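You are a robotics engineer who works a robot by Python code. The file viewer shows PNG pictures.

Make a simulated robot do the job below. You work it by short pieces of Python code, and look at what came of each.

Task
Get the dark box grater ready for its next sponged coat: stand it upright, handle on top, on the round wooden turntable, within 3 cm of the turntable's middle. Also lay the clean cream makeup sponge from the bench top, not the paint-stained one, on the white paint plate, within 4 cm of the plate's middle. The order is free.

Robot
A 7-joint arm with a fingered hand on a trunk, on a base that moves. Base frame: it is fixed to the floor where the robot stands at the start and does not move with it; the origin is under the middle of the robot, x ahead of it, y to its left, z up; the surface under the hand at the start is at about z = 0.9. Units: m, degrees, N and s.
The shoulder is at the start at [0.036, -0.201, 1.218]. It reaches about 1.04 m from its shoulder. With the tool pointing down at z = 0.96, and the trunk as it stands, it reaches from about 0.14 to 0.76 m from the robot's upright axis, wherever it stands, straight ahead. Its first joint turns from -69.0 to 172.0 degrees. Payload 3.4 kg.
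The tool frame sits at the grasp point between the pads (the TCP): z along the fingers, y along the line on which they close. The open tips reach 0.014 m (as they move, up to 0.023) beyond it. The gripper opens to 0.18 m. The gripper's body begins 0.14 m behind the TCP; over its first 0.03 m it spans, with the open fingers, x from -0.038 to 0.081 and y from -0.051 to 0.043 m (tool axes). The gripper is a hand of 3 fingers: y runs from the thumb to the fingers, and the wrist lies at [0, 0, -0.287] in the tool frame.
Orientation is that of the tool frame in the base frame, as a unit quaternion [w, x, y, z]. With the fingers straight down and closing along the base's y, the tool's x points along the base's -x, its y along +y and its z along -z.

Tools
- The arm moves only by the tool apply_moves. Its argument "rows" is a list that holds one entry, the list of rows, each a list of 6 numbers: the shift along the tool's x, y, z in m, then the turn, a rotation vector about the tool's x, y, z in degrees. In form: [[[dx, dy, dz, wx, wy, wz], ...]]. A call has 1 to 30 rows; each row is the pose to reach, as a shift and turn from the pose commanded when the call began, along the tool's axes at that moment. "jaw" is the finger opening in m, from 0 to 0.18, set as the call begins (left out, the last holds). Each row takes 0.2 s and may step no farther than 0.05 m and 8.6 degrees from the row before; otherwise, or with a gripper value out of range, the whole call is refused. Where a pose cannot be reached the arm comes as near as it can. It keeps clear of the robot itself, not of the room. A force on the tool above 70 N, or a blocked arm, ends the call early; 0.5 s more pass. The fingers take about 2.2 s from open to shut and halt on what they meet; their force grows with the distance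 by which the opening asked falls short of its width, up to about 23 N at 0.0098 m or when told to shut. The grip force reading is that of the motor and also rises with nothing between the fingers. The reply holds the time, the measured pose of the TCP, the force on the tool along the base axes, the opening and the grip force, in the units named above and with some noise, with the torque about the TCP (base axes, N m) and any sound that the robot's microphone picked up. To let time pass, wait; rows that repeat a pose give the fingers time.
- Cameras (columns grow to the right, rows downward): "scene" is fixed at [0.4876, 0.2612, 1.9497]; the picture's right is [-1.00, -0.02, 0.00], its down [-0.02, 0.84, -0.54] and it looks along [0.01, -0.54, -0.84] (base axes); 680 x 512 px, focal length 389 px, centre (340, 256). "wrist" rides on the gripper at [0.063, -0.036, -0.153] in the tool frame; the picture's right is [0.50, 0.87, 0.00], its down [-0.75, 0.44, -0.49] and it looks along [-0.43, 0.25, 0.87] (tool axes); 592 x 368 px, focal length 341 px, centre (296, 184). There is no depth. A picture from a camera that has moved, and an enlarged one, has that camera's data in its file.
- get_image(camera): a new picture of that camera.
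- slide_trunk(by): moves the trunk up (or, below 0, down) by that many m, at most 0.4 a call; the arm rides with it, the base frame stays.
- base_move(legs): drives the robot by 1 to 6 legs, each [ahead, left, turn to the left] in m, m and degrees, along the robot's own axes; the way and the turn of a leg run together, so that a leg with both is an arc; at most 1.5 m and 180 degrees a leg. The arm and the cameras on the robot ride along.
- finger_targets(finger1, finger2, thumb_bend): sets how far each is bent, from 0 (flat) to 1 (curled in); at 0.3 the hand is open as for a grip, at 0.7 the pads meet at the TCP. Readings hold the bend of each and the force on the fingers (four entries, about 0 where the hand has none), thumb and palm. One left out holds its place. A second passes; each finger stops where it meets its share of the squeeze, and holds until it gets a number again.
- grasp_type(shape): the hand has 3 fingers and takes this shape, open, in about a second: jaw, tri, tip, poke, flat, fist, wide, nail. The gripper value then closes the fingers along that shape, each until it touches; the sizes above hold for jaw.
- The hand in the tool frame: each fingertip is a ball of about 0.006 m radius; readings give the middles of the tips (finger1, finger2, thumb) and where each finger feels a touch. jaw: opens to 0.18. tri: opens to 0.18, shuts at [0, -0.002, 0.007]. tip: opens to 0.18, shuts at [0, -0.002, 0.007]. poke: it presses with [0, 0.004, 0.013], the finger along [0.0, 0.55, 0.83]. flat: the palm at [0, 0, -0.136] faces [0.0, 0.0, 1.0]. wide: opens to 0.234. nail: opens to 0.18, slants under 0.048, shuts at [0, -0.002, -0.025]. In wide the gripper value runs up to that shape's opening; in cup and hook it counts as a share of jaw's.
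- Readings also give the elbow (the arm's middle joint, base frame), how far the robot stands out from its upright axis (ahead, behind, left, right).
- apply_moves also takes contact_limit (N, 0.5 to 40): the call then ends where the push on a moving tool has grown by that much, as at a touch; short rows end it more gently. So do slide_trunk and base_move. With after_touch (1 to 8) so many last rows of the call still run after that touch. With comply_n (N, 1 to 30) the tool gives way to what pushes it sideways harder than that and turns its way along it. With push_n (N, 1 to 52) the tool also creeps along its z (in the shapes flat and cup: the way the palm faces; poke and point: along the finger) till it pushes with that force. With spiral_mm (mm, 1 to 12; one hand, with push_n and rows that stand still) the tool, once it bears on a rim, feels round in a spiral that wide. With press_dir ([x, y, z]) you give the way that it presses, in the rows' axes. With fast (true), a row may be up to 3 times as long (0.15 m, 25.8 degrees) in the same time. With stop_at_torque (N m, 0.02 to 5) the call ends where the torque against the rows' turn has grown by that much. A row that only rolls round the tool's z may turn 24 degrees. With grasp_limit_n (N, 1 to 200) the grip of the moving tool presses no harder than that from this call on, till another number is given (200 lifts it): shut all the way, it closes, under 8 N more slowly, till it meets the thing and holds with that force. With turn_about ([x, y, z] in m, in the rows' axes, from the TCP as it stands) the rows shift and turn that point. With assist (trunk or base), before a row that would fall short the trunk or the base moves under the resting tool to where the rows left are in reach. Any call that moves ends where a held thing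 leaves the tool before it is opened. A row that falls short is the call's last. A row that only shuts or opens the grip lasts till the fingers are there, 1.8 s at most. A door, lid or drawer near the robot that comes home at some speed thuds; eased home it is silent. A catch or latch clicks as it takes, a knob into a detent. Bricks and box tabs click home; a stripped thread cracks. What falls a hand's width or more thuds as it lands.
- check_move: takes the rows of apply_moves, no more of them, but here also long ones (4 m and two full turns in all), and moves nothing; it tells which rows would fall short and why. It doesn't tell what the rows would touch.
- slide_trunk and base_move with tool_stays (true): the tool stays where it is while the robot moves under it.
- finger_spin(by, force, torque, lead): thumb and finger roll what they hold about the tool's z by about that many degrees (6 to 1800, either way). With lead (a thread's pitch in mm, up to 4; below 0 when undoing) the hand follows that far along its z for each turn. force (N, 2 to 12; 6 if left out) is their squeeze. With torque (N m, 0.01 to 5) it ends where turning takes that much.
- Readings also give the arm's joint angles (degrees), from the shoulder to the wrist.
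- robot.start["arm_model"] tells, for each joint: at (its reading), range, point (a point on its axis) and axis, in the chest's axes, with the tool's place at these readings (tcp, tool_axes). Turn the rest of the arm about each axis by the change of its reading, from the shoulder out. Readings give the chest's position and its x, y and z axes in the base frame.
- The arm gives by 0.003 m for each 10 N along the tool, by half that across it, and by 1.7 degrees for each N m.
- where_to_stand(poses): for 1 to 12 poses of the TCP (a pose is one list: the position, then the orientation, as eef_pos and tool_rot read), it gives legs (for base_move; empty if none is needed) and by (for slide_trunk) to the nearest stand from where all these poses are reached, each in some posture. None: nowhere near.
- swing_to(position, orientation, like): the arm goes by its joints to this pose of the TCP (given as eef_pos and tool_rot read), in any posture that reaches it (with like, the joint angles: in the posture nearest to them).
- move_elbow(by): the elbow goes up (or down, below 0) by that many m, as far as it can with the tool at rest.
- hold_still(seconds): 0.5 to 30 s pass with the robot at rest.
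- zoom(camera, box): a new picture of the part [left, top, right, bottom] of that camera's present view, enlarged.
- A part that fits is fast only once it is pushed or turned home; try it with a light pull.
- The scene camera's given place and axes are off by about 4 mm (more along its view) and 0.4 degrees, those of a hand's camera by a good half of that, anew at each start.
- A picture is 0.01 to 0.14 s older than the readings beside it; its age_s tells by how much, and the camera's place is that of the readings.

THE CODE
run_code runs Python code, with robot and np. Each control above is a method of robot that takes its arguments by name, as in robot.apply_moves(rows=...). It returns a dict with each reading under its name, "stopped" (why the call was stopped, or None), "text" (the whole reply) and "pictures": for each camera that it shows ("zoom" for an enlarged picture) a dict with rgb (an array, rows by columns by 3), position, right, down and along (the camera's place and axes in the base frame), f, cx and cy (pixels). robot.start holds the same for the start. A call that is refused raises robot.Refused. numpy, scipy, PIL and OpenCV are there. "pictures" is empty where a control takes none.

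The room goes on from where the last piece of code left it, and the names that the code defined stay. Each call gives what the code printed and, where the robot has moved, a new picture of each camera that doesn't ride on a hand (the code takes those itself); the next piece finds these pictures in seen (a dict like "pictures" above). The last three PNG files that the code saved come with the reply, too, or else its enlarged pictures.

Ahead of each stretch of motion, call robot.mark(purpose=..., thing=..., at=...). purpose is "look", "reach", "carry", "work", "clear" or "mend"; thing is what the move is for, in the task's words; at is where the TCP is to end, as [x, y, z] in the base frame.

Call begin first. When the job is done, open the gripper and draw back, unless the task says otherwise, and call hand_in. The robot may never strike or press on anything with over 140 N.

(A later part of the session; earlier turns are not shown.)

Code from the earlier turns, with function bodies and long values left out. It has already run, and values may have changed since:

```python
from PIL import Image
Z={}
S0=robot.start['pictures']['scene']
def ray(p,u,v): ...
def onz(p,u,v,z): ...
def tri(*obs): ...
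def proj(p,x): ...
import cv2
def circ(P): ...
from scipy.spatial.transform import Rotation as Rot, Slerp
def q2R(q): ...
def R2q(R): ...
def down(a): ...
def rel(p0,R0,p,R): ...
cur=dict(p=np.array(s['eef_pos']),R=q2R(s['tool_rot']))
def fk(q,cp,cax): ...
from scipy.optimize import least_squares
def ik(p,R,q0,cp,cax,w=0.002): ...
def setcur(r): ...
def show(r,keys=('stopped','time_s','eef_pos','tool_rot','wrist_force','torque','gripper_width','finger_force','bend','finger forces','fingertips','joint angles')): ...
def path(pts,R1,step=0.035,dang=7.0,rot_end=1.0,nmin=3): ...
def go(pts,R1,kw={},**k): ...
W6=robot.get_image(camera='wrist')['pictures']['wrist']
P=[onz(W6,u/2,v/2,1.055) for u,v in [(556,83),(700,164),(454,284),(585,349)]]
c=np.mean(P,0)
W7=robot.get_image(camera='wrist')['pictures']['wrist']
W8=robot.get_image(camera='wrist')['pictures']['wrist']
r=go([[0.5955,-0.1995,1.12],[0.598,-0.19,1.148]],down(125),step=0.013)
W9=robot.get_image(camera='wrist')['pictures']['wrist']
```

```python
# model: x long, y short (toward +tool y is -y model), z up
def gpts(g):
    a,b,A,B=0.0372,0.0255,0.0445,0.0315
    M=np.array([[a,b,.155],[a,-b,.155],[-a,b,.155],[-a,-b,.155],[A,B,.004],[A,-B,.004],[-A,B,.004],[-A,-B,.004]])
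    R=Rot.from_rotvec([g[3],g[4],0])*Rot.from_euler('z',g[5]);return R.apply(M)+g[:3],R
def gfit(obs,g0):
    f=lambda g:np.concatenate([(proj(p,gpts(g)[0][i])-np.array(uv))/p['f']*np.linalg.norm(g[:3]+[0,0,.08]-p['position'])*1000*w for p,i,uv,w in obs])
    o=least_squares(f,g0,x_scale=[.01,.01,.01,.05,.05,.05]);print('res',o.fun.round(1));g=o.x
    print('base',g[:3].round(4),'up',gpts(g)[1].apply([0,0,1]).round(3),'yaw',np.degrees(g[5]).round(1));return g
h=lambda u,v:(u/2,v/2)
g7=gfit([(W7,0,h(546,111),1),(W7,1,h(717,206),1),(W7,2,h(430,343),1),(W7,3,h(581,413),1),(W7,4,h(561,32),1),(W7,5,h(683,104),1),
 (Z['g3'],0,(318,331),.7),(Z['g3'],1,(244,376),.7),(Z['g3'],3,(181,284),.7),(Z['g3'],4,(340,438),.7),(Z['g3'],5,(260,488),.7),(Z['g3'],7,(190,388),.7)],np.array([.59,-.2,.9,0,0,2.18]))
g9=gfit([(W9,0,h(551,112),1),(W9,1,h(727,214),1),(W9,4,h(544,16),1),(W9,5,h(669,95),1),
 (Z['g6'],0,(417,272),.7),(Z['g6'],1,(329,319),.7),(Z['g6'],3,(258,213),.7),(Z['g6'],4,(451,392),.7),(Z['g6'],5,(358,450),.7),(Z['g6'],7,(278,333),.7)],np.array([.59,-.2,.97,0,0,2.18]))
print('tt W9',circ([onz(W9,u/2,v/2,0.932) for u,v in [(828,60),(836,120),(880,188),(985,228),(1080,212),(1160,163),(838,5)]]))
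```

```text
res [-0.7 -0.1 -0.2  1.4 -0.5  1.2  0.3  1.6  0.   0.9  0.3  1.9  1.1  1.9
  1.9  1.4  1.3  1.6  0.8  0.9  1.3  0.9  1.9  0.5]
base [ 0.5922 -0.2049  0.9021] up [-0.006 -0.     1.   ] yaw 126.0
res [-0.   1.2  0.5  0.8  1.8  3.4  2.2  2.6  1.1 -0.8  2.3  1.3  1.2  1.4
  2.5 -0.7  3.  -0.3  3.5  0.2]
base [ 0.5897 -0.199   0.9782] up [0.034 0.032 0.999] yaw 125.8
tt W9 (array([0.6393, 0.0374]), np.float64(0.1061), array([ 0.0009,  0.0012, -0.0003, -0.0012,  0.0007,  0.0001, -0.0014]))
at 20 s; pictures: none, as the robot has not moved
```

```python
up=gpts(g9)[1].apply([0,0,1]);Rc=Rot.from_rotvec(np.cross(up,[0,0,1]))
off=Rc.apply(g9[:3]-np.array([0.5994,-0.1909,1.1484]))
TT=np.array([0.643,0.032,0.932]);tgt=TT-off;print(off,tgt)
cur['p']=np.array([0.599,-0.1906,1.1482])
Rg=Rc*down(127)
robot.mark(purpose='carry',thing='dark box grater',at=[float(x) for x in tgt])
r=go([[0.62,-0.10,1.152],[tgt[0],tgt[1],1.155],[tgt[0],tgt[1],tgt[2]+0.013]],Rg,step=0.028)
W10=robot.get_image(camera='wrist')['pictures']['wrist']
Image.fromarray(W10['rgb']).resize((1184,736),Image.LANCZOS).save('w10.png')
Z['g7']=robot.zoom(camera='scene',box=[215,320,335,445])['pictures']['zoom'];Image.fromarray(Z['g7']['rgb']).save('g7.png')
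```

```text
[-0.00390166 -0.00270952 -0.17061357] [0.64690166 0.03470952 1.10261357]
12 rows
stopped None
time_s 22.7
eef_pos [0.6474, 0.0351, 1.1158]
tool_rot [0.008, 0.447, 0.894, 0.025]
wrist_force [0.0, 0.3, -1.6]
torque [0.03, -0.01, 0.03]
gripper_width 0.0027
finger_force 15.9
bend [0.71, 0.71, 0.68]
finger forces [0.1, 0.1, 0.0, 0.0, 0.0, 0.1]
fingertips [[0.0025, -0.0001, 0.0065], [-0.0036, 0.0002, 0.0072], [-0.001, -0.0071, 0.0049]]
joint angles [-43.4, 146.2, 34.7, 66.7, -45.8, 80.5, 155.7]
at 23 s; pictures: scene, w10.png, g7.png
```

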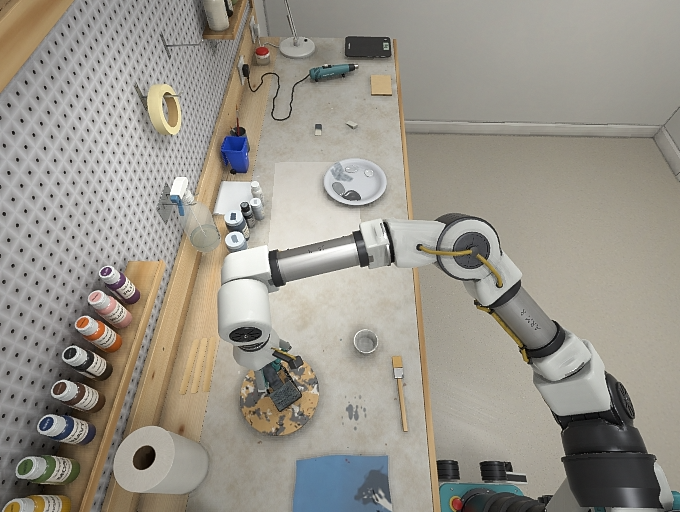

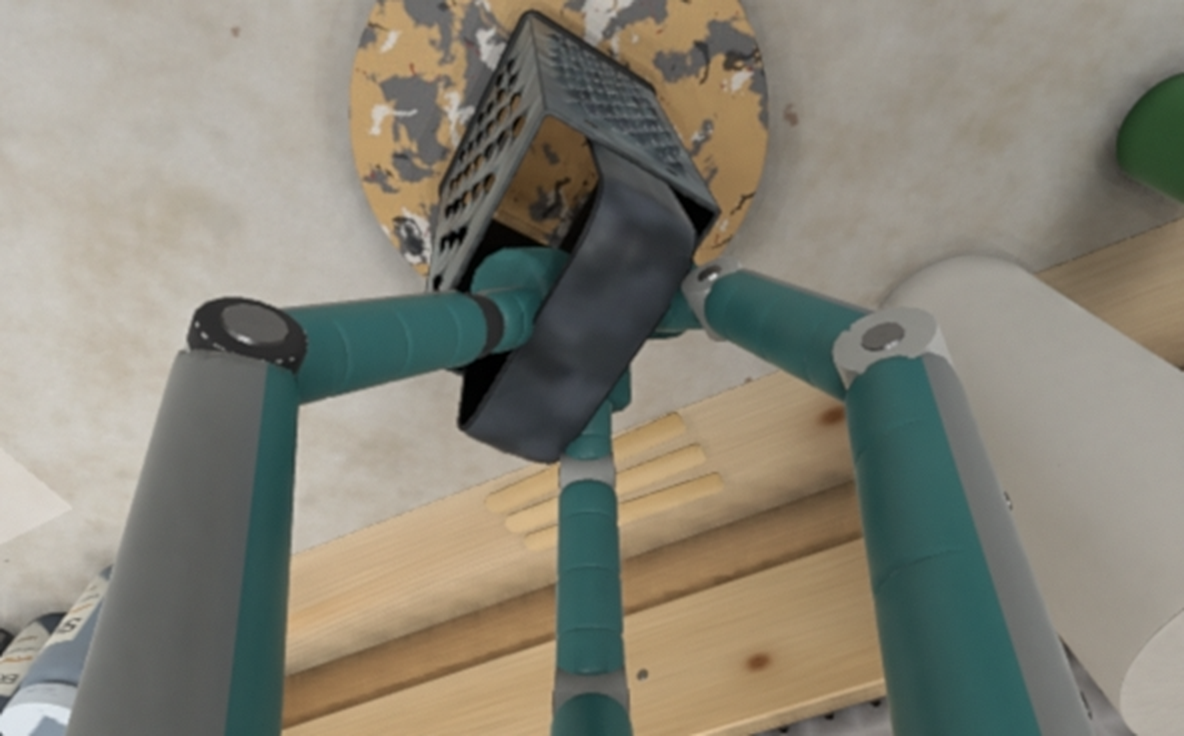

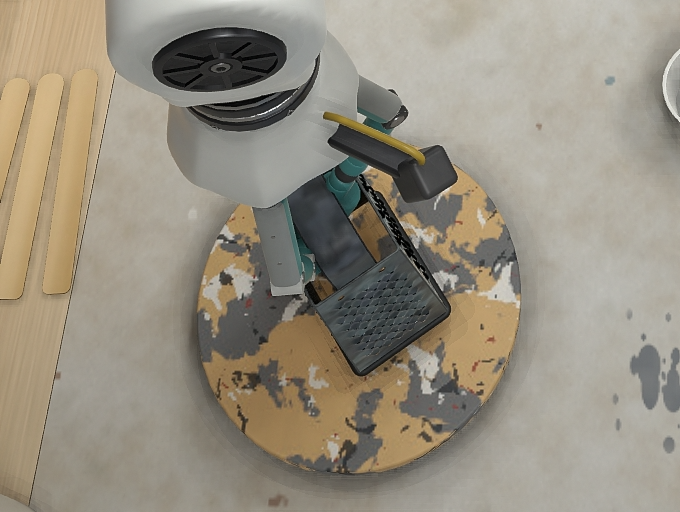

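```python
g10=gfit([(W10,0,h(544,111),1),(W10,1,h(719,214),1),(W10,4,h(528,10),1),(W10,5,h(655,89),1),
 (Z['g7'],0,(401,247),.7),(Z['g7'],1,(315,306),.7),(Z['g7'],4,(451,311),.7),(Z['g7'],5,(360,377),.7)],np.array([.643,.03,.945,0,0,2.2]))
print('tt W10',circ([onz(W10,u/2,v/2,0.932) for u,v in [(349,110),(360,40),(378,0),(360,185),(420,275),(770,110),(760,40),(738,0),(755,195),(722,250)]]))
```

```text
res [-0.6  0.7  0.3  0.9  0.2  0.7  0.4  1.4  0.8  1.   1.4  1.   1.2  0.7
  1.7 -0. ]
base [0.6364 0.0244 0.9477] up [0.034 0.028 0.999] yaw 126.4
tt W10 (array([0.6433, 0.0306]), np.float64(0.0997), array([-0.0003, -0.0003, -0.0005,  0.0007,  0.0004,  0.0001,  0.0011,
       -0.0003, -0.    , -0.001 ]))
at 23 s; pictures: none, as the robot has not moved
```

```python
tg=np.array([0.6515,0.0395,1.1005])
rows=path([[0.6515,0.0395,1.11],tg],Rg,step=0.006);rows+= [rows[-1]]
r=robot.apply_moves(rows=[rows],contact_limit=3);print(r['text'])
W11=robot.get_image(camera='wrist')['pictures']['wrist']
Image.fromarray(W11['rgb']).resize((1184,736),Image.LANCZOS).save('w11.png')
Z['g8']=robot.zoom(camera='scene',box=[215,320,335,445])['pictures']['zoom'];Image.fromarray(Z['g8']['rgb']).save('g8.png')
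```

```text
time_s: 24.0
eef_pos: [0.6524, 0.0409, 1.1006]
tool_rot: [0.01, 0.446, 0.895, 0.022]
wrist_force: [0.3, -0.2, 0.3]
torque: [-0.02, 0.01, 0.02]
gripper_width: 0.0027
finger_force: 16.3
shape: jaw
bend: [0.71, 0.71, 0.68]
finger forces: [0.1, 0.1, 0.0, 0.0, 0.0, 0.0]
fingertips: [[0.0025, -0.0001, 0.0065], [-0.0036, 0.0002, 0.0072], [-0.001, -0.0071, 0.0049]]
joint angles: [-44.8, 147.1, 34.4, 66.7, -45.8, 78.9, 156.1]
elbow: [0.3022, -0.0834, 1.4221]
joints allow a turn about the tool's z of: [10.0, -330.0]
trunk travel left (down, up): [-0.325, 0.217]
robot x, y, heading: [-0.0029, 0.3102, 0.0]
stands out: [0.705, 0.26, 0.24, 0.484]
chest position: [0.0194, 0.3038, 1.219]
chest axes: [[0.9984, 0.0043, -0.0555], [-0.0041, 1.0, 0.0045], [0.0555, -0.0042, 0.9984]]
at 24 s; pictures: scene, w11.png, g8.png
```

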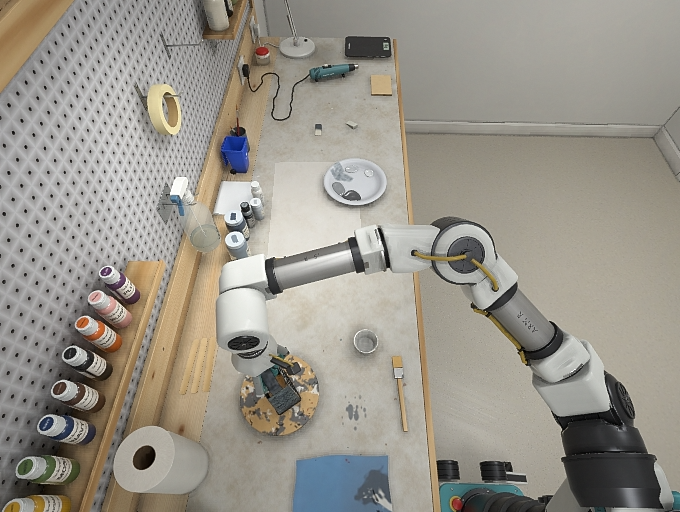

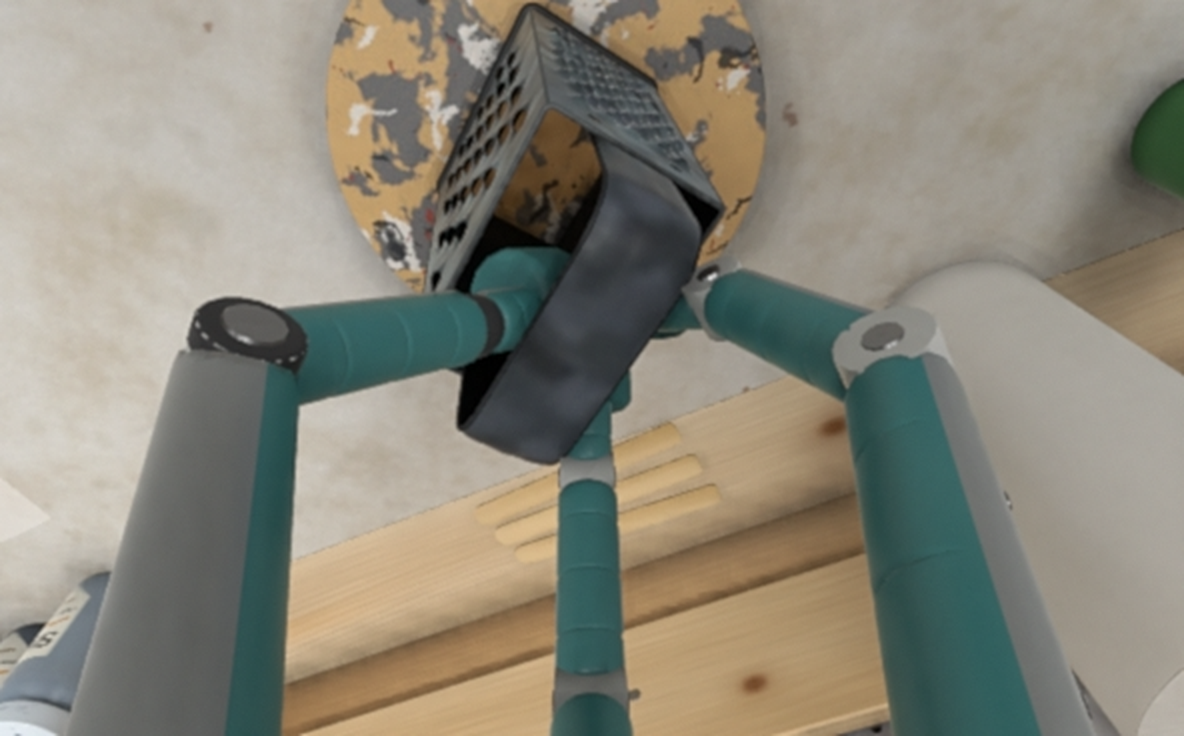

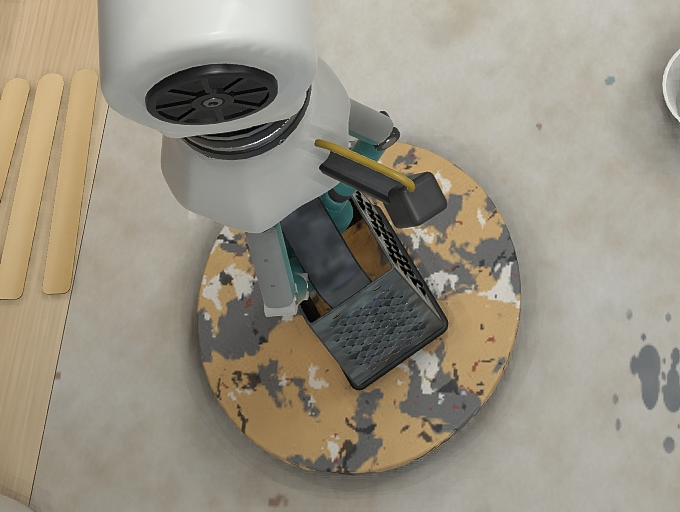

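```python
cur['p']=np.array([0.6520,0.0402,1.1005]);cur['R']=Rg
yt=down(127).apply([0,1,0])
pts=[cur['p']+yt*dy+[0,0,dz] for dy,dz in [(-.001,.002),(-.003,.005),(-.005,.008),(-.007,.010),(-.008,.011),(-.008,.012)]]
rows=[rel(cur['p'],cur['R'],p,Rg) for p in pts]
robot.mark(purpose='clear',thing='dark box grater',at=[0.64,0.02,1.18])
r=robot.apply_moves(rows=[rows],jaw=0.085);show(r);cur['p']=pts[-1]
W12=robot.get_image(camera='wrist')['pictures']['wrist']
Image.fromarray(W12['rgb']).resize((1184,736),Image.LANCZOS).save('w12.png')
```

```text
stopped None
time_s 25.6
eef_pos [0.6446, 0.0326, 1.1126]
tool_rot [0.01, 0.446, 0.895, 0.022]
wrist_force [-0.2, -0.8, -0.1]
torque [0.02, -0.01, 0.02]
gripper_width 0.0848
finger_force 0.1
bend [0.51, 0.51, 0.51]
finger forces [0.1, 0.0, 0.1, 0.0, 0.0, 0.0]
fingertips [[0.0415, 0.0245, 0.0076], [-0.0421, 0.0245, 0.0082], [-0.0004, -0.0493, 0.0071]]
joint angles [-43.5, 145.7, 35.4, 67.3, -46.9, 80.5, 156.3]
at 26 s; pictures: scene, w12.png
```

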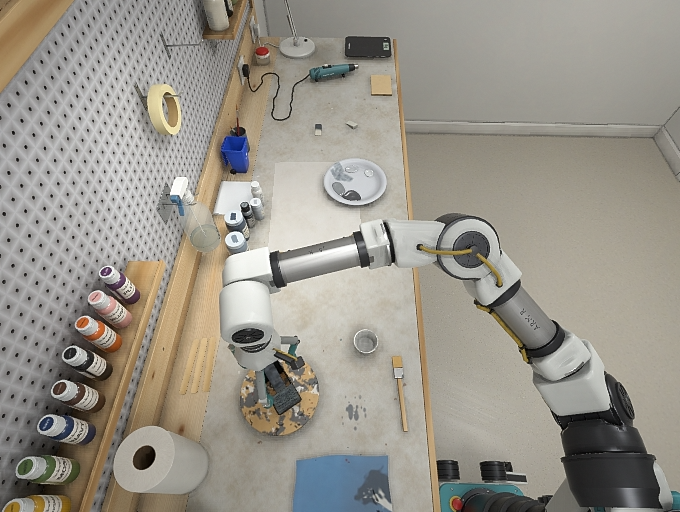

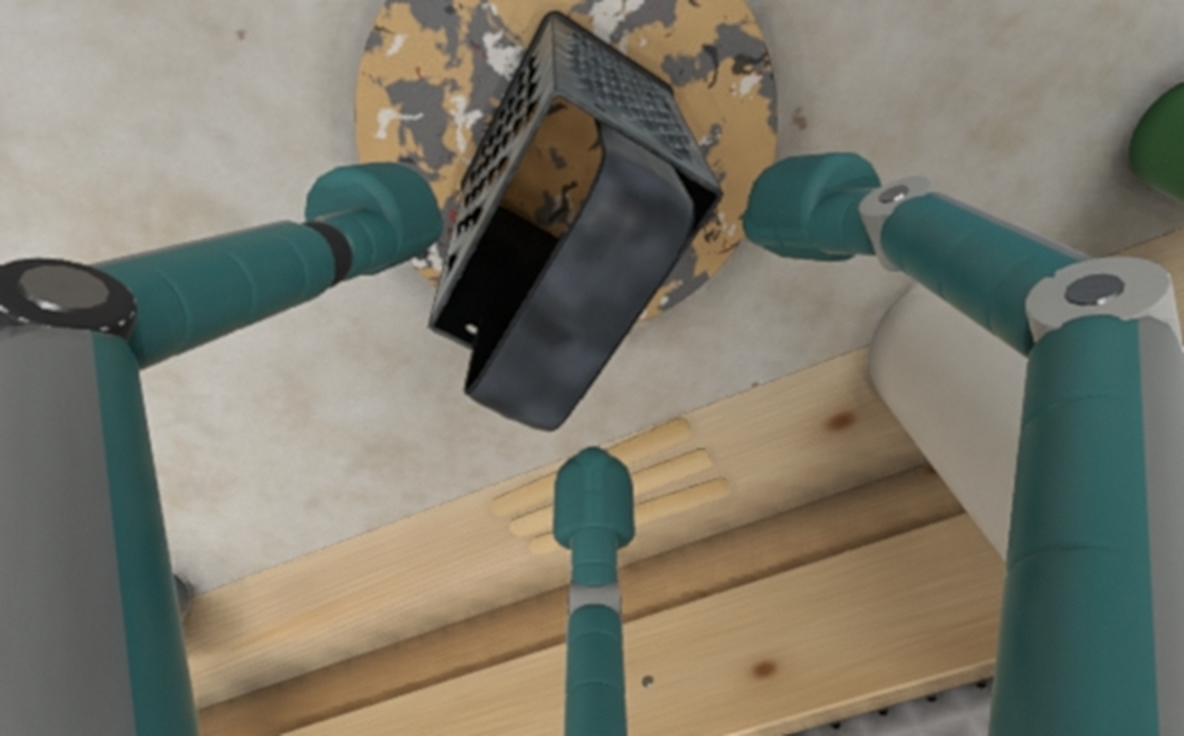

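```python
g12=gfit([(W12,0,h(556,97),1),(W12,1,h(722,194),1),(W12,2,h(429,326),1),(W12,4,h(553,12),1),(W12,5,h(671,86),1)],np.array([.643,.03,.932,0,0,2.2]))
qn=np.array(r['joint angles']);cpn=np.array(r['chest position']);can=r['chest axes']
for yb in (-0.45,-0.5,-0.55):
    q=qn.copy();print('yb',yb);sh=np.array([0,yb-0.31,0])
    for p,aa in ((np.array([0.55,-0.1,1.17])+sh,145),([0.47,-0.98,1.06],163),([0.47,-1.03,0.915],163),([0.46,-0.9,0.98],163),([0.445,-0.71,0.92],163),([0.445,-0.71,1.05],163)):
        q,e,pts=ik(np.array(p),down(aa),q,cpn+sh,can);print(np.round(p,3),q.round(0),round(e,4),pts[3].round(2),pts[5].round(2))
Z['lamp']=robot.zoom(camera='scene',box=[230,0,400,100])['pictures']['zoom'];Image.fromarray(Z['lamp']['rgb']).save('lamp.png')
Z['sp2']=robot.zoom(camera='scene',box=[305,100,375,150])['pictures']['zoom'];Image.fromarray(Z['sp2']['rgb']).save('sp2.png')
Z['pl2']=robot.zoom(camera='scene',box=[310,145,400,215])['pictures']['zoom'];Image.fromarray(Z['pl2']['rgb']).save('pl2.png')
print(onz(S0,297,47,0.92))
```

```text
res [-0.3 -1.  -0.6  0.8  1.   0.3 -0.6 -0.9  0.5  1.1]
base [0.6366 0.0312 0.9286] up [0.011 0.    1.   ] yaw 126.1
yb -0.45
[ 0.55 -0.86  1.17] [-29. 130.  32.  73. -56.  93. 131.] 0.0 [ 0.2  -0.93  1.42] [ 0.55 -0.86  1.46]
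[ 0.47 -0.98  1.06] [-20. 107.  25.  82. -75.  93. 107.] 0.0 [ 0.12 -1.01  1.32] [ 0.47 -0.98  1.35]
[ 0.47  -1.03   0.915] [-33. 103.  21.  78. -76.  77. 100.] 0.0 [ 0.12 -1.02  1.28] [ 0.47 -1.03  1.2 ]
[ 0.46 -0.9   0.98] [-26. 107.  23.  97. -76.  82. 120.] 0.0 [ 0.12 -1.01  1.31] [ 0.46 -0.9   1.27]
[ 0.445 -0.71   0.92 ] [-43. 126.  31. 113. -74.  62. 149.] 0.0 [ 0.23 -0.95  1.36] [ 0.44 -0.71  1.21]
[ 0.445 -0.71   1.05 ] [-31. 125.  36. 110. -64.  78. 145.] 0.0 [ 0.19 -0.95  1.4 ] [ 0.44 -0.71  1.34]
yb -0.5
[ 0.55 -0.91  1.17] [-29. 130.  32.  73. -56.  93. 131.] 0.0 [ 0.2  -0.98  1.42] [ 0.55 -0.91  1.46]
[ 0.47 -0.98  1.06] [-21. 109.  26.  89. -73.  91. 114.] 0.0 [ 0.12 -1.06  1.33] [ 0.47 -0.98  1.35]
[ 0.47  -1.03   0.915] [-33. 104.  22.  86. -77.  76. 108.] 0.0 [ 0.12 -1.07  1.28] [ 0.47 -1.03  1.2 ]
[ 0.46 -0.9   0.98] [-29. 111.  25. 101. -74.  78. 127.] 0.0 [ 0.14 -1.05  1.33] [ 0.46 -0.9   1.27]
[ 0.445 -0.71   0.92 ] [-46. 133.  34. 113. -72.  59. 155.] 0.0 [ 0.27 -0.97  1.38] [ 0.44 -0.71  1.21]
[ 0.445 -0.71   1.05 ] [-34. 131.  39. 111. -61.  74. 150.] 0.0 [ 0.22 -0.98  1.42] [ 0.44 -0.71  1.34]
yb -0.55
[ 0.55 -0.96  1.17] [-29. 130.  32.  73. -56.  93. 131.] 0.0 [ 0.2  -1.03  1.42] [ 0.55 -0.96  1.46]
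[ 0.47 -0.98  1.06] [-23. 112.  27.  94. -70.  88. 121.] 0.0 [ 0.13 -1.1   1.35] [ 0.47 -0.98  1.35]
[ 0.47  -1.03   0.915] [-34. 106.  22.  92. -77.  74. 116.] 0.0 [ 0.14 -1.12  1.29] [ 0.47 -1.03  1.2 ]
[ 0.46 -0.9   0.98] [-32. 116.  27. 105. -71.  75. 134.] 0.0 [ 0.17 -1.09  1.35] [ 0.46 -0.9   1.27]
[ 0.445 -0.71   0.92 ] [-48. 141.  37. 113. -69.  57. 161.] 0.0 [ 0.3  -0.98  1.39] [ 0.44 -0.71  1.21]
[ 0.445 -0.71   1.05 ] [-36. 138.  43. 111. -59.  72. 155.] 0.0 [ 0.25 -0.99  1.43] [ 0.44 -0.71  1.34]
[ 0.73636663 -1.56460356  0.92      ]
at 26 s; pictures: lamp.png, sp2.png, pl2.png
```

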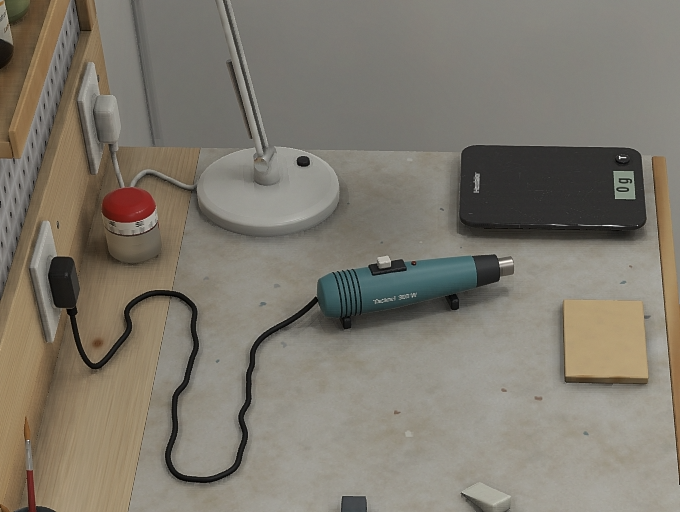

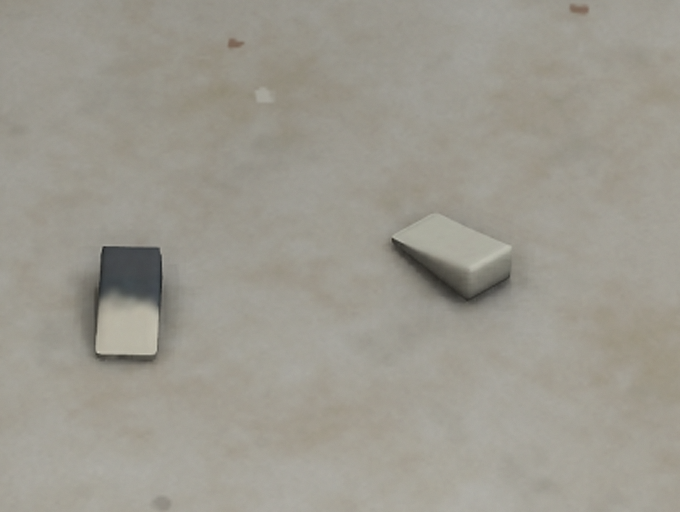

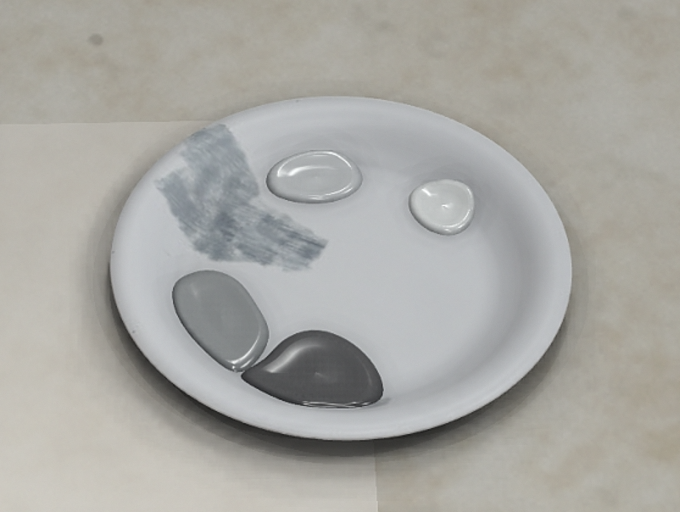

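```python
p0=cur['p'].copy()
pts=[p0+[0,0,0.07],p0+[0,0,0.09],p0+[-0.01,-0.015,0.09],[0.53,-0.13,1.19],[0.465,-0.22,1.05]]
rows=path(pts,down(163),step=0.036)
for w in rows: print((cur['p']+cur['R'].apply(w[:3])).round(3),round(np.linalg.norm(w[3:]),1))
P=[cur['p']+cur['R'].apply(w[:3]) for w in rows]
assert all(p[2]>1.15 or np.linalg.norm(p[:2]-p0[:2])<0.004 or np.linalg.norm(p[:2]-p0[:2])>0.14 for p in P)
robot.mark(purpose='clear',thing='dark box grater',at=[0.465,-0.22,1.05])
r=go(pts,down(163),step=0.036)
Z['g9']=robot.zoom(camera='scene',box=[215,320,335,445])['pictures']['zoom'];Image.fromarray(Z['g9']['rgb']).save('g9.png')
```

```text
[0.646 0.035 1.126] 1.1
[0.645 0.035 1.144] 2.7
[0.644 0.033 1.167] 4.7
[0.635 0.02  1.186] 7.0
[ 0.618 -0.004  1.19 ] 9.5
[ 0.6   -0.029  1.186] 12.3
[ 0.582 -0.056  1.178] 15.1
[ 0.563 -0.082  1.167] 18.0
[ 0.545 -0.107  1.154] 21.0
[ 0.528 -0.131  1.139] 23.8
[ 0.513 -0.153  1.123] 26.6
[ 0.499 -0.173  1.106] 29.1
[ 0.487 -0.19   1.089] 31.4
[ 0.477 -0.203  1.074] 33.4
[ 0.47  -0.213  1.06 ] 34.9
[ 0.465 -0.22   1.05 ] 36.1
16 rows
stopped None
time_s 29.5
eef_pos [0.4654, -0.2211, 1.0493]
tool_rot [0.0, 0.147, 0.989, 0.0]
wrist_force [-0.8, 0.0, -0.9]
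torque [0.01, 0.04, 0.01]
gripper_width 0.0848
finger_force 0.0
bend [0.51, 0.51, 0.51]
finger forces [0.0, 0.0, 0.1, 0.0, 0.0, 0.0]
fingertips [[0.0415, 0.0245, 0.0076], [-0.0421, 0.0245, 0.0082], [-0.0004, -0.0493, 0.0071]]
joint angles [-20.7, 105.1, 27.2, 84.6, -76.9, 93.7, 108.7]
at 29 s; pictures: scene, g9.png
```

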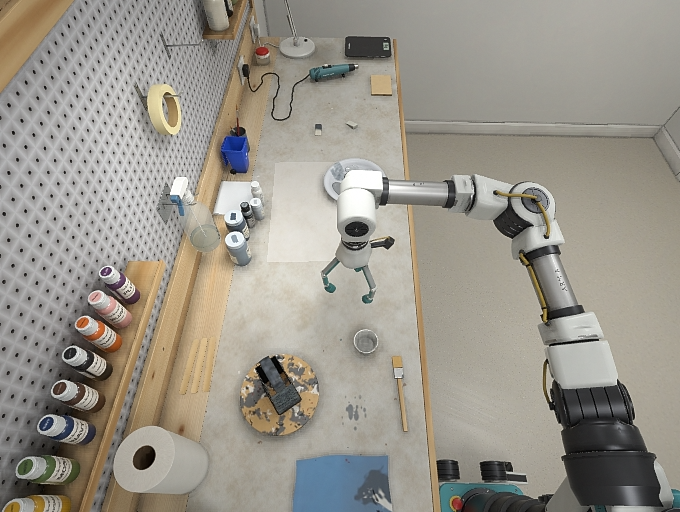

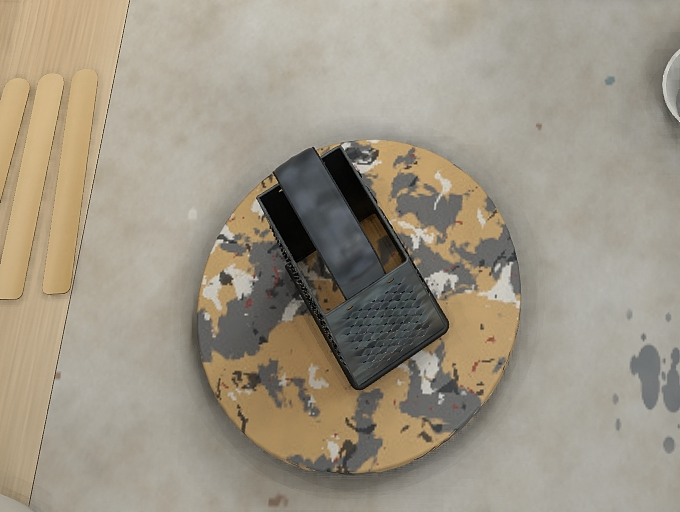

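```python
P=[onz(Z['g9'],u,v,1.087) for u,v in [(410,261),(324,317),(257,197),(341,144)]];print('grater rim middle',np.mean(P,0).round(4))
robot.mark(purpose='reach',thing='clean cream makeup sponge',at=[0.472,-1.033,0.915])
r=robot.base_move(legs=[[0,-0.77,0]]);print(r['text']);setcur(r)
W13=robot.get_image(camera='wrist')['pictures']['wrist']
Image.fromarray(W13['rgb']).resize((1184,736),Image.LANCZOS).save('w13.png')
```

```text
grater rim middle [0.64   0.0292 1.087 ]
time_s: 34.1
eef_pos: [0.4713, -0.9722, 1.0511]
tool_rot: [0.001, 0.144, 0.99, -0.002]
wrist_force: [-0.4, 0.1, 0.3]
torque: [0.01, 0.0, 0.02]
gripper_width: 0.0848
finger_force: 0.1
shape: jaw
bend: [0.51, 0.51, 0.51]
finger forces: [0.0, 0.0, 0.0, 0.0, 0.1, 0.0]
fingertips: [[0.0415, 0.0245, 0.0076], [-0.0421, 0.0245, 0.0082], [-0.0004, -0.0493, 0.0071]]
joint angles: [-20.6, 105.3, 27.2, 84.9, -76.9, 93.8, 109.1]
elbow: [0.1163, -1.0138, 1.3117]
trunk travel left (down, up): [-0.324, 0.218]
robot x, y, heading: [0.0022, -0.4413, 0.5]
stands out: [0.547, 0.262, 0.255, 0.665]
chest position: [0.0221, -0.4535, 1.2178]
chest axes: [[0.9985, 0.0088, -0.0548], [-0.0085, 0.9999, 0.0069], [0.0549, -0.0065, 0.9985]]
at 34 s; pictures: scene, w13.png
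```

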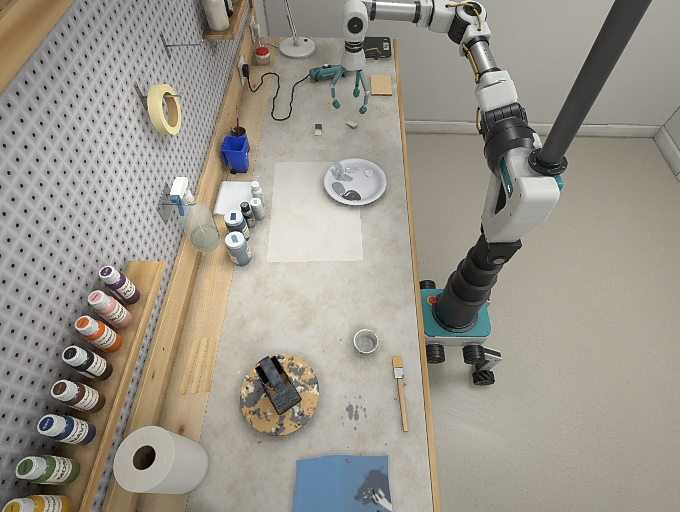

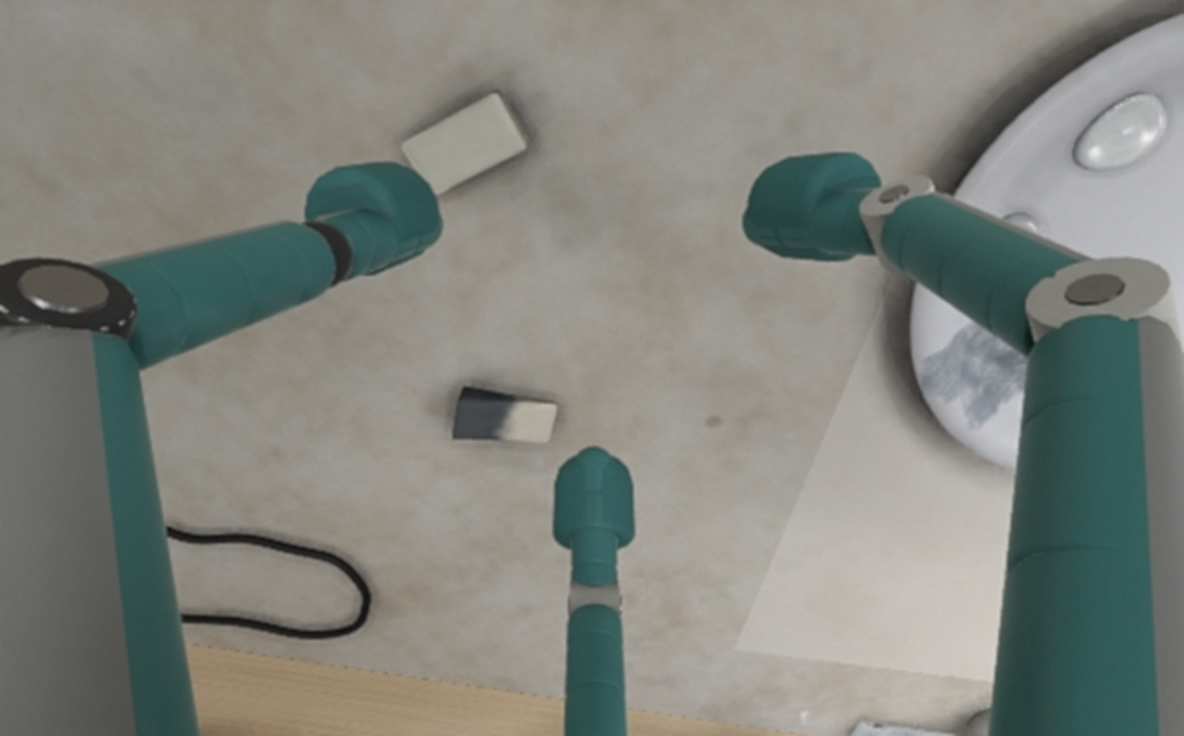

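```python
Z['ws']=robot.zoom(camera='wrist',box=[180,30,290,115])['pictures']['zoom'];Image.fromarray(Z['ws']['rgb']).resize((1184,736),Image.LANCZOS).save('ws.png')
Z['sp3']=robot.zoom(camera='scene',box=[325,100,380,141])['pictures']['zoom'];Image.fromarray(Z['sp3']['rgb']).save('sp3.png')
print('spot',tri((W13,713/2,421/2),(Z['sp2'],162,503)),onz(W13,713/2,421/2,0.9),onz(Z['sp2'],162,503,0.9))
print('paper',tri((W13,736/2,650/2),(S0,274,162)))
print('thick a',tri((W13,497/2,92/2),(Z['sp2'],512,247)))
print('thick b',tri((W13,528/2,147/2),(Z['sp2'],470,270)))
print('thin a',tri((W13,401/2,146/2),(Z['sp2'],435,213)))
print('white blob',tri((W13,1122/2,130/2),(Z['pl2'],442,206)))
print('plate W13',[circ([onz(W13,u/2,v/2,z) for u,v in [(1180,15),(1080,66),(1000,130),(958,186),(911,320),(925,395),(965,443),(1010,468)]]) for z in (0.915,0.92,0.925)])
```

```text
spot (array([ 0.5839, -0.8796,  0.9041]), [0.002, 0.002]) [ 0.58422645 -0.87780326  0.9       ] [ 0.5860503  -0.88560957  0.9       ]
paper (array([ 0.7569, -0.8081,  0.905 ]), [0.0055, 0.0055])
thick a (array([ 0.4465, -1.0152,  0.9217]), [0.0012, 0.0012])
thick b (array([ 0.4638, -0.9997,  0.9224]), [0.0012, 0.0012])
thin a (array([ 0.4786, -1.0523,  0.9085]), [0.0009, 0.0009])
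white blob (array([ 0.4039, -0.762 ,  0.9078]), [0.0021, 0.0021])
plate W13 [(array([ 0.4539, -0.7086]), np.float64(0.1131), array([-0.0004, -0.0003,  0.001 ,  0.0002, -0.0004, -0.0003, -0.0004,
        0.0006])), (array([ 0.4529, -0.7134]), np.float64(0.1111), array([-0.0004, -0.0003,  0.001 ,  0.0002, -0.0004, -0.0003, -0.0004,
        0.0006])), (array([ 0.452 , -0.7182]), np.float64(0.1091), array([-0.0004, -0.0003,  0.001 ,  0.0002, -0.0004, -0.0003, -0.0004,
        0.0006]))]
at 34 s; pictures: ws.png, sp3.png
```

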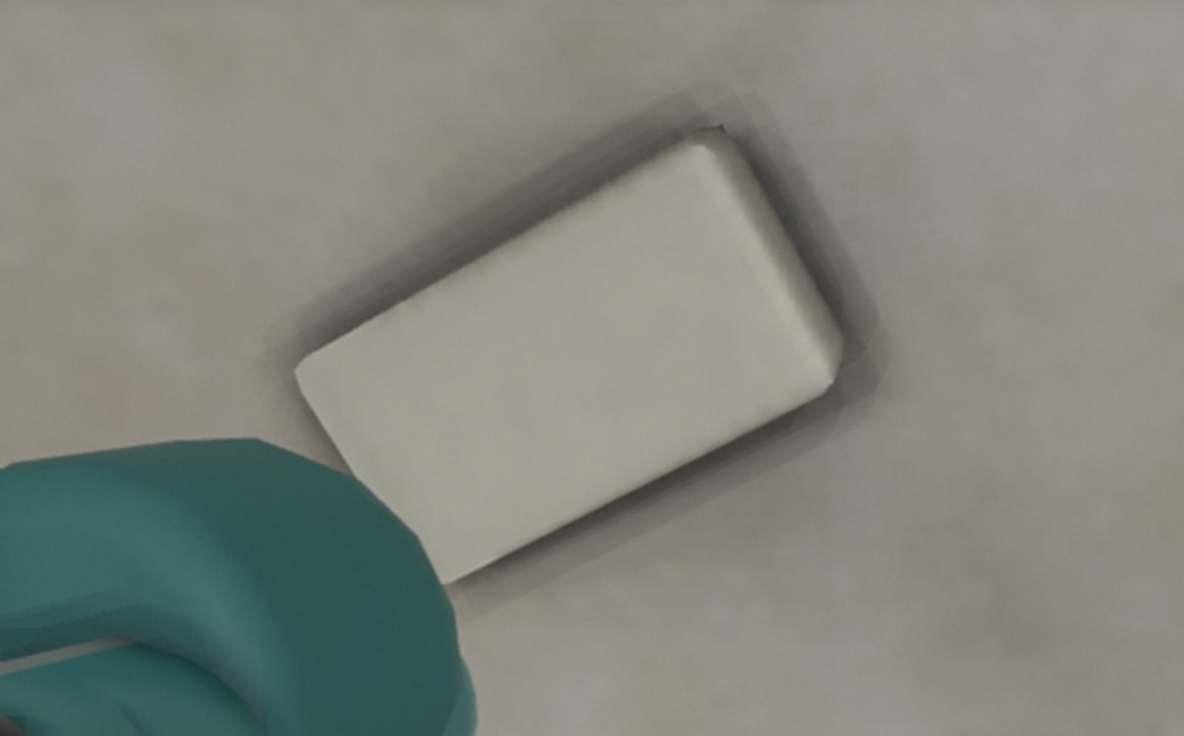

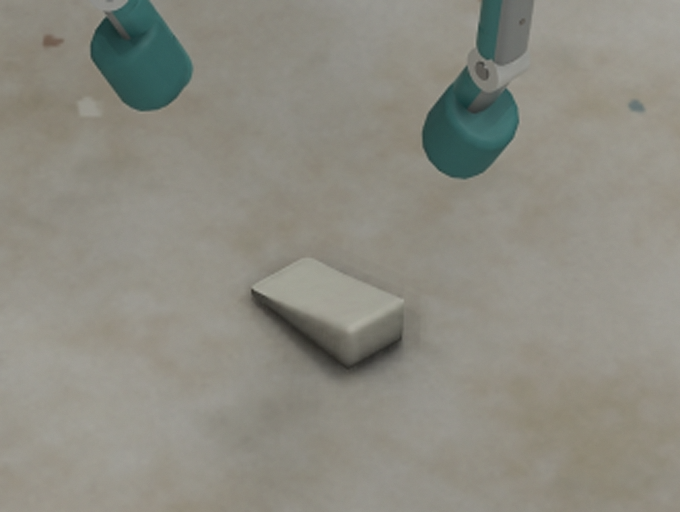

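```python
A=onz(Z['ws'],722/2,125/2,0.902);B=onz(Z['ws'],845/2,352/2,0.902);C=onz(Z['ws'],295/2,372/2,0.905);D=onz(Z['ws'],445/2,583/2,0.905)
print(np.round([A,B,C,D],4))
u=(A-C)[:2]/np.linalg.norm((A-C)[:2])+(B-D)[:2]/np.linalg.norm((B-D)[:2]);u/=np.linalg.norm(u);ang=np.degrees(np.arctan2(u[1],u[0]))
E=(A+B)[:2]/2;G=E-0.012*u;print(ang,E,G,np.linalg.norm(A-B),np.linalg.norm(A-C))
aS=ang+30
robot.mark(purpose='reach',thing='clean cream makeup sponge',at=[float(G[0]),float(G[1]),0.916])
r=go([[G[0],G[1],1.01],[G[0],G[1],0.955]],down(aS),kw=dict(jaw=0.06),step=0.028)
W14=robot.get_image(camera='wrist')['pictures']['wrist']
Z['ws2']=robot.zoom(camera='wrist',box=[196,50,396,250])['pictures']['zoom'];Image.fromarray(Z['ws2']['rgb']).resize((1184,736),Image.LANCZOS).save('ws2.png')
Z['sp4']=robot.zoom(camera='scene',box=[315,90,390,146])['pictures']['zoom'];Image.fromarray(Z['sp4']['rgb']).save('sp4.png')
```

```text
[[ 0.447  -1.0159  0.902 ]
 [ 0.4648 -1.0006  0.902 ]
 [ 0.4786 -1.0526  0.905 ]
 [ 0.4959 -1.0357  0.905 ]]
131.1597243739754 [ 0.45587599 -1.00828829] [ 0.46377391 -1.01732282] 0.02350122389001702 0.048508963994919864
6 rows
stopped None
time_s 36.0
eef_pos [0.4667, -1.0171, 0.9521]
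tool_rot [-0.001, 0.161, 0.987, 0.001]
wrist_force [0.6, 0.1, -0.2]
torque [0.01, 0.01, -0.01]
gripper_width 0.0607
finger_force 0.2
bend [0.57, 0.57, 0.56]
finger forces [0.0, 0.1, 0.1, 0.0, 0.0, 0.0]
fingertips [[0.0306, 0.0181, 0.0068], [-0.0305, 0.0182, 0.0071], [-0.0002, -0.0349, 0.0069]]
joint angles [-25.3, 100.2, 21.9, 82.0, -80.5, 84.6, 105.0]
at 36 s; pictures: scene, ws2.png, sp4.png
```

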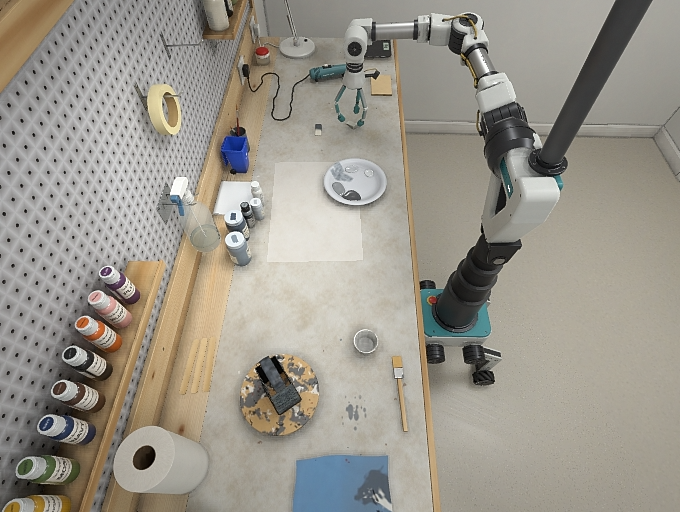

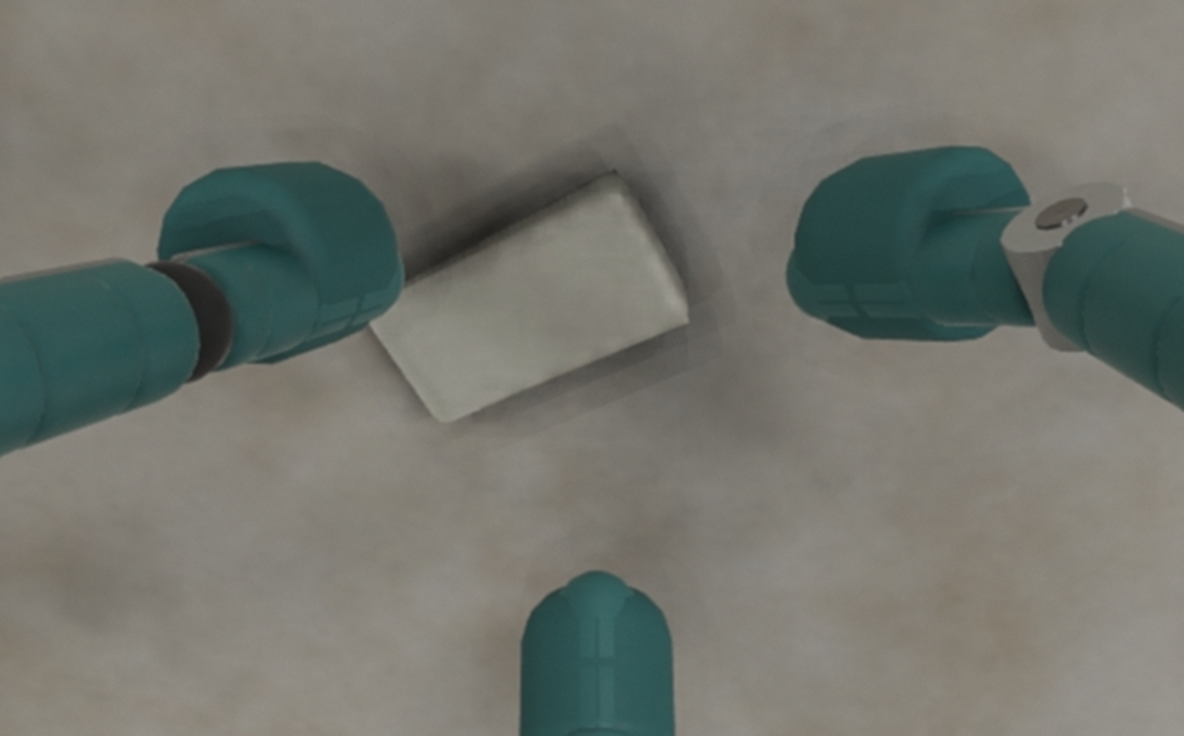

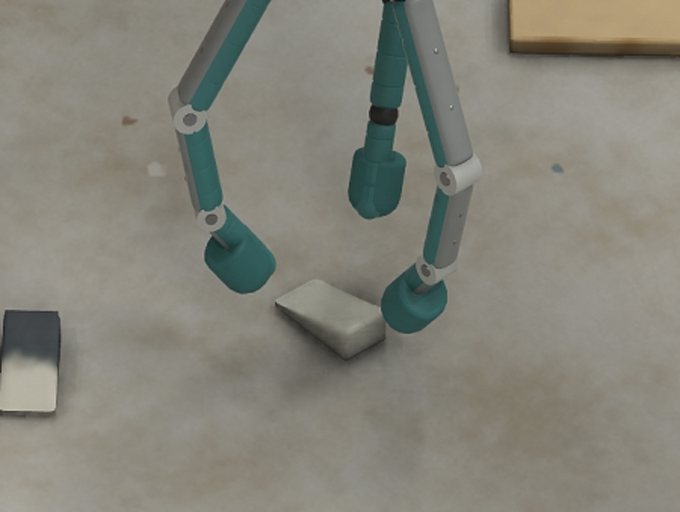

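```python
setcur(r);r14=r
A=onz(Z['ws2'],616/2,171/2,0.902);B=onz(Z['ws2'],689/2,322/2,0.921);C=onz(Z['ws2'],369/2,323/2,0.905);D=onz(Z['ws2'],444/2,425/2,0.905)
print(np.round([A,B,C,D],4))
print('tri A',tri((Z['ws2'],308,85.5),(Z['ws'],361,62.5),(Z['sp3'],403,338)))
print('tri B',tri((Z['ws2'],344.5,161),(Z['ws'],416,193),(Z['sp3'],352,333)))
def overlay(p,r,name,sc=2):
    im=cv2.resize(np.ascontiguousarray(p['rgb']),None,fx=sc,fy=sc,interpolation=cv2.INTER_CUBIC)
    R=q2R(r['tool_rot']);t=np.array(r['eef_pos'])
    for f in r['fingertips']:
        x=t+R.apply(f);uv=proj(p,x)*sc;rad=0.006*p['f']/((x-p['position'])@p['along'])*sc
        cv2.circle(im,tuple(int(a) for a in uv),int(rad),(255,0,0),1)
        for dz in (0.014,0.023):
            uv=proj(p,t+R.apply([f[0],f[1],dz]))*sc;cv2.circle(im,tuple(int(a) for a in uv),2,(255,255,0),-1)
    Image.fromarray(im).save(name)
overlay(Z['ws2'],r,'o1.png')
Z['sp5']=robot.zoom(camera='scene',box=[328,102,374,136])['pictures']['zoom'];overlay(Z['sp5'],r,'o2.png',1.5)
```

```text
[[ 0.4473 -1.0168  0.902 ]
 [ 0.4634 -1.0021  0.921 ]
 [ 0.4803 -1.053   0.905 ]
 [ 0.4971 -1.0377  0.905 ]]
tri A (array([ 0.4468, -1.0165,  0.9056]), [0.0007, 0.001, 0.0009])
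tri B (array([ 0.4643, -1.0012,  0.9198]), [0.0007, 0.0008, 0.0004])
at 36 s; pictures: o1.png, o2.png
```

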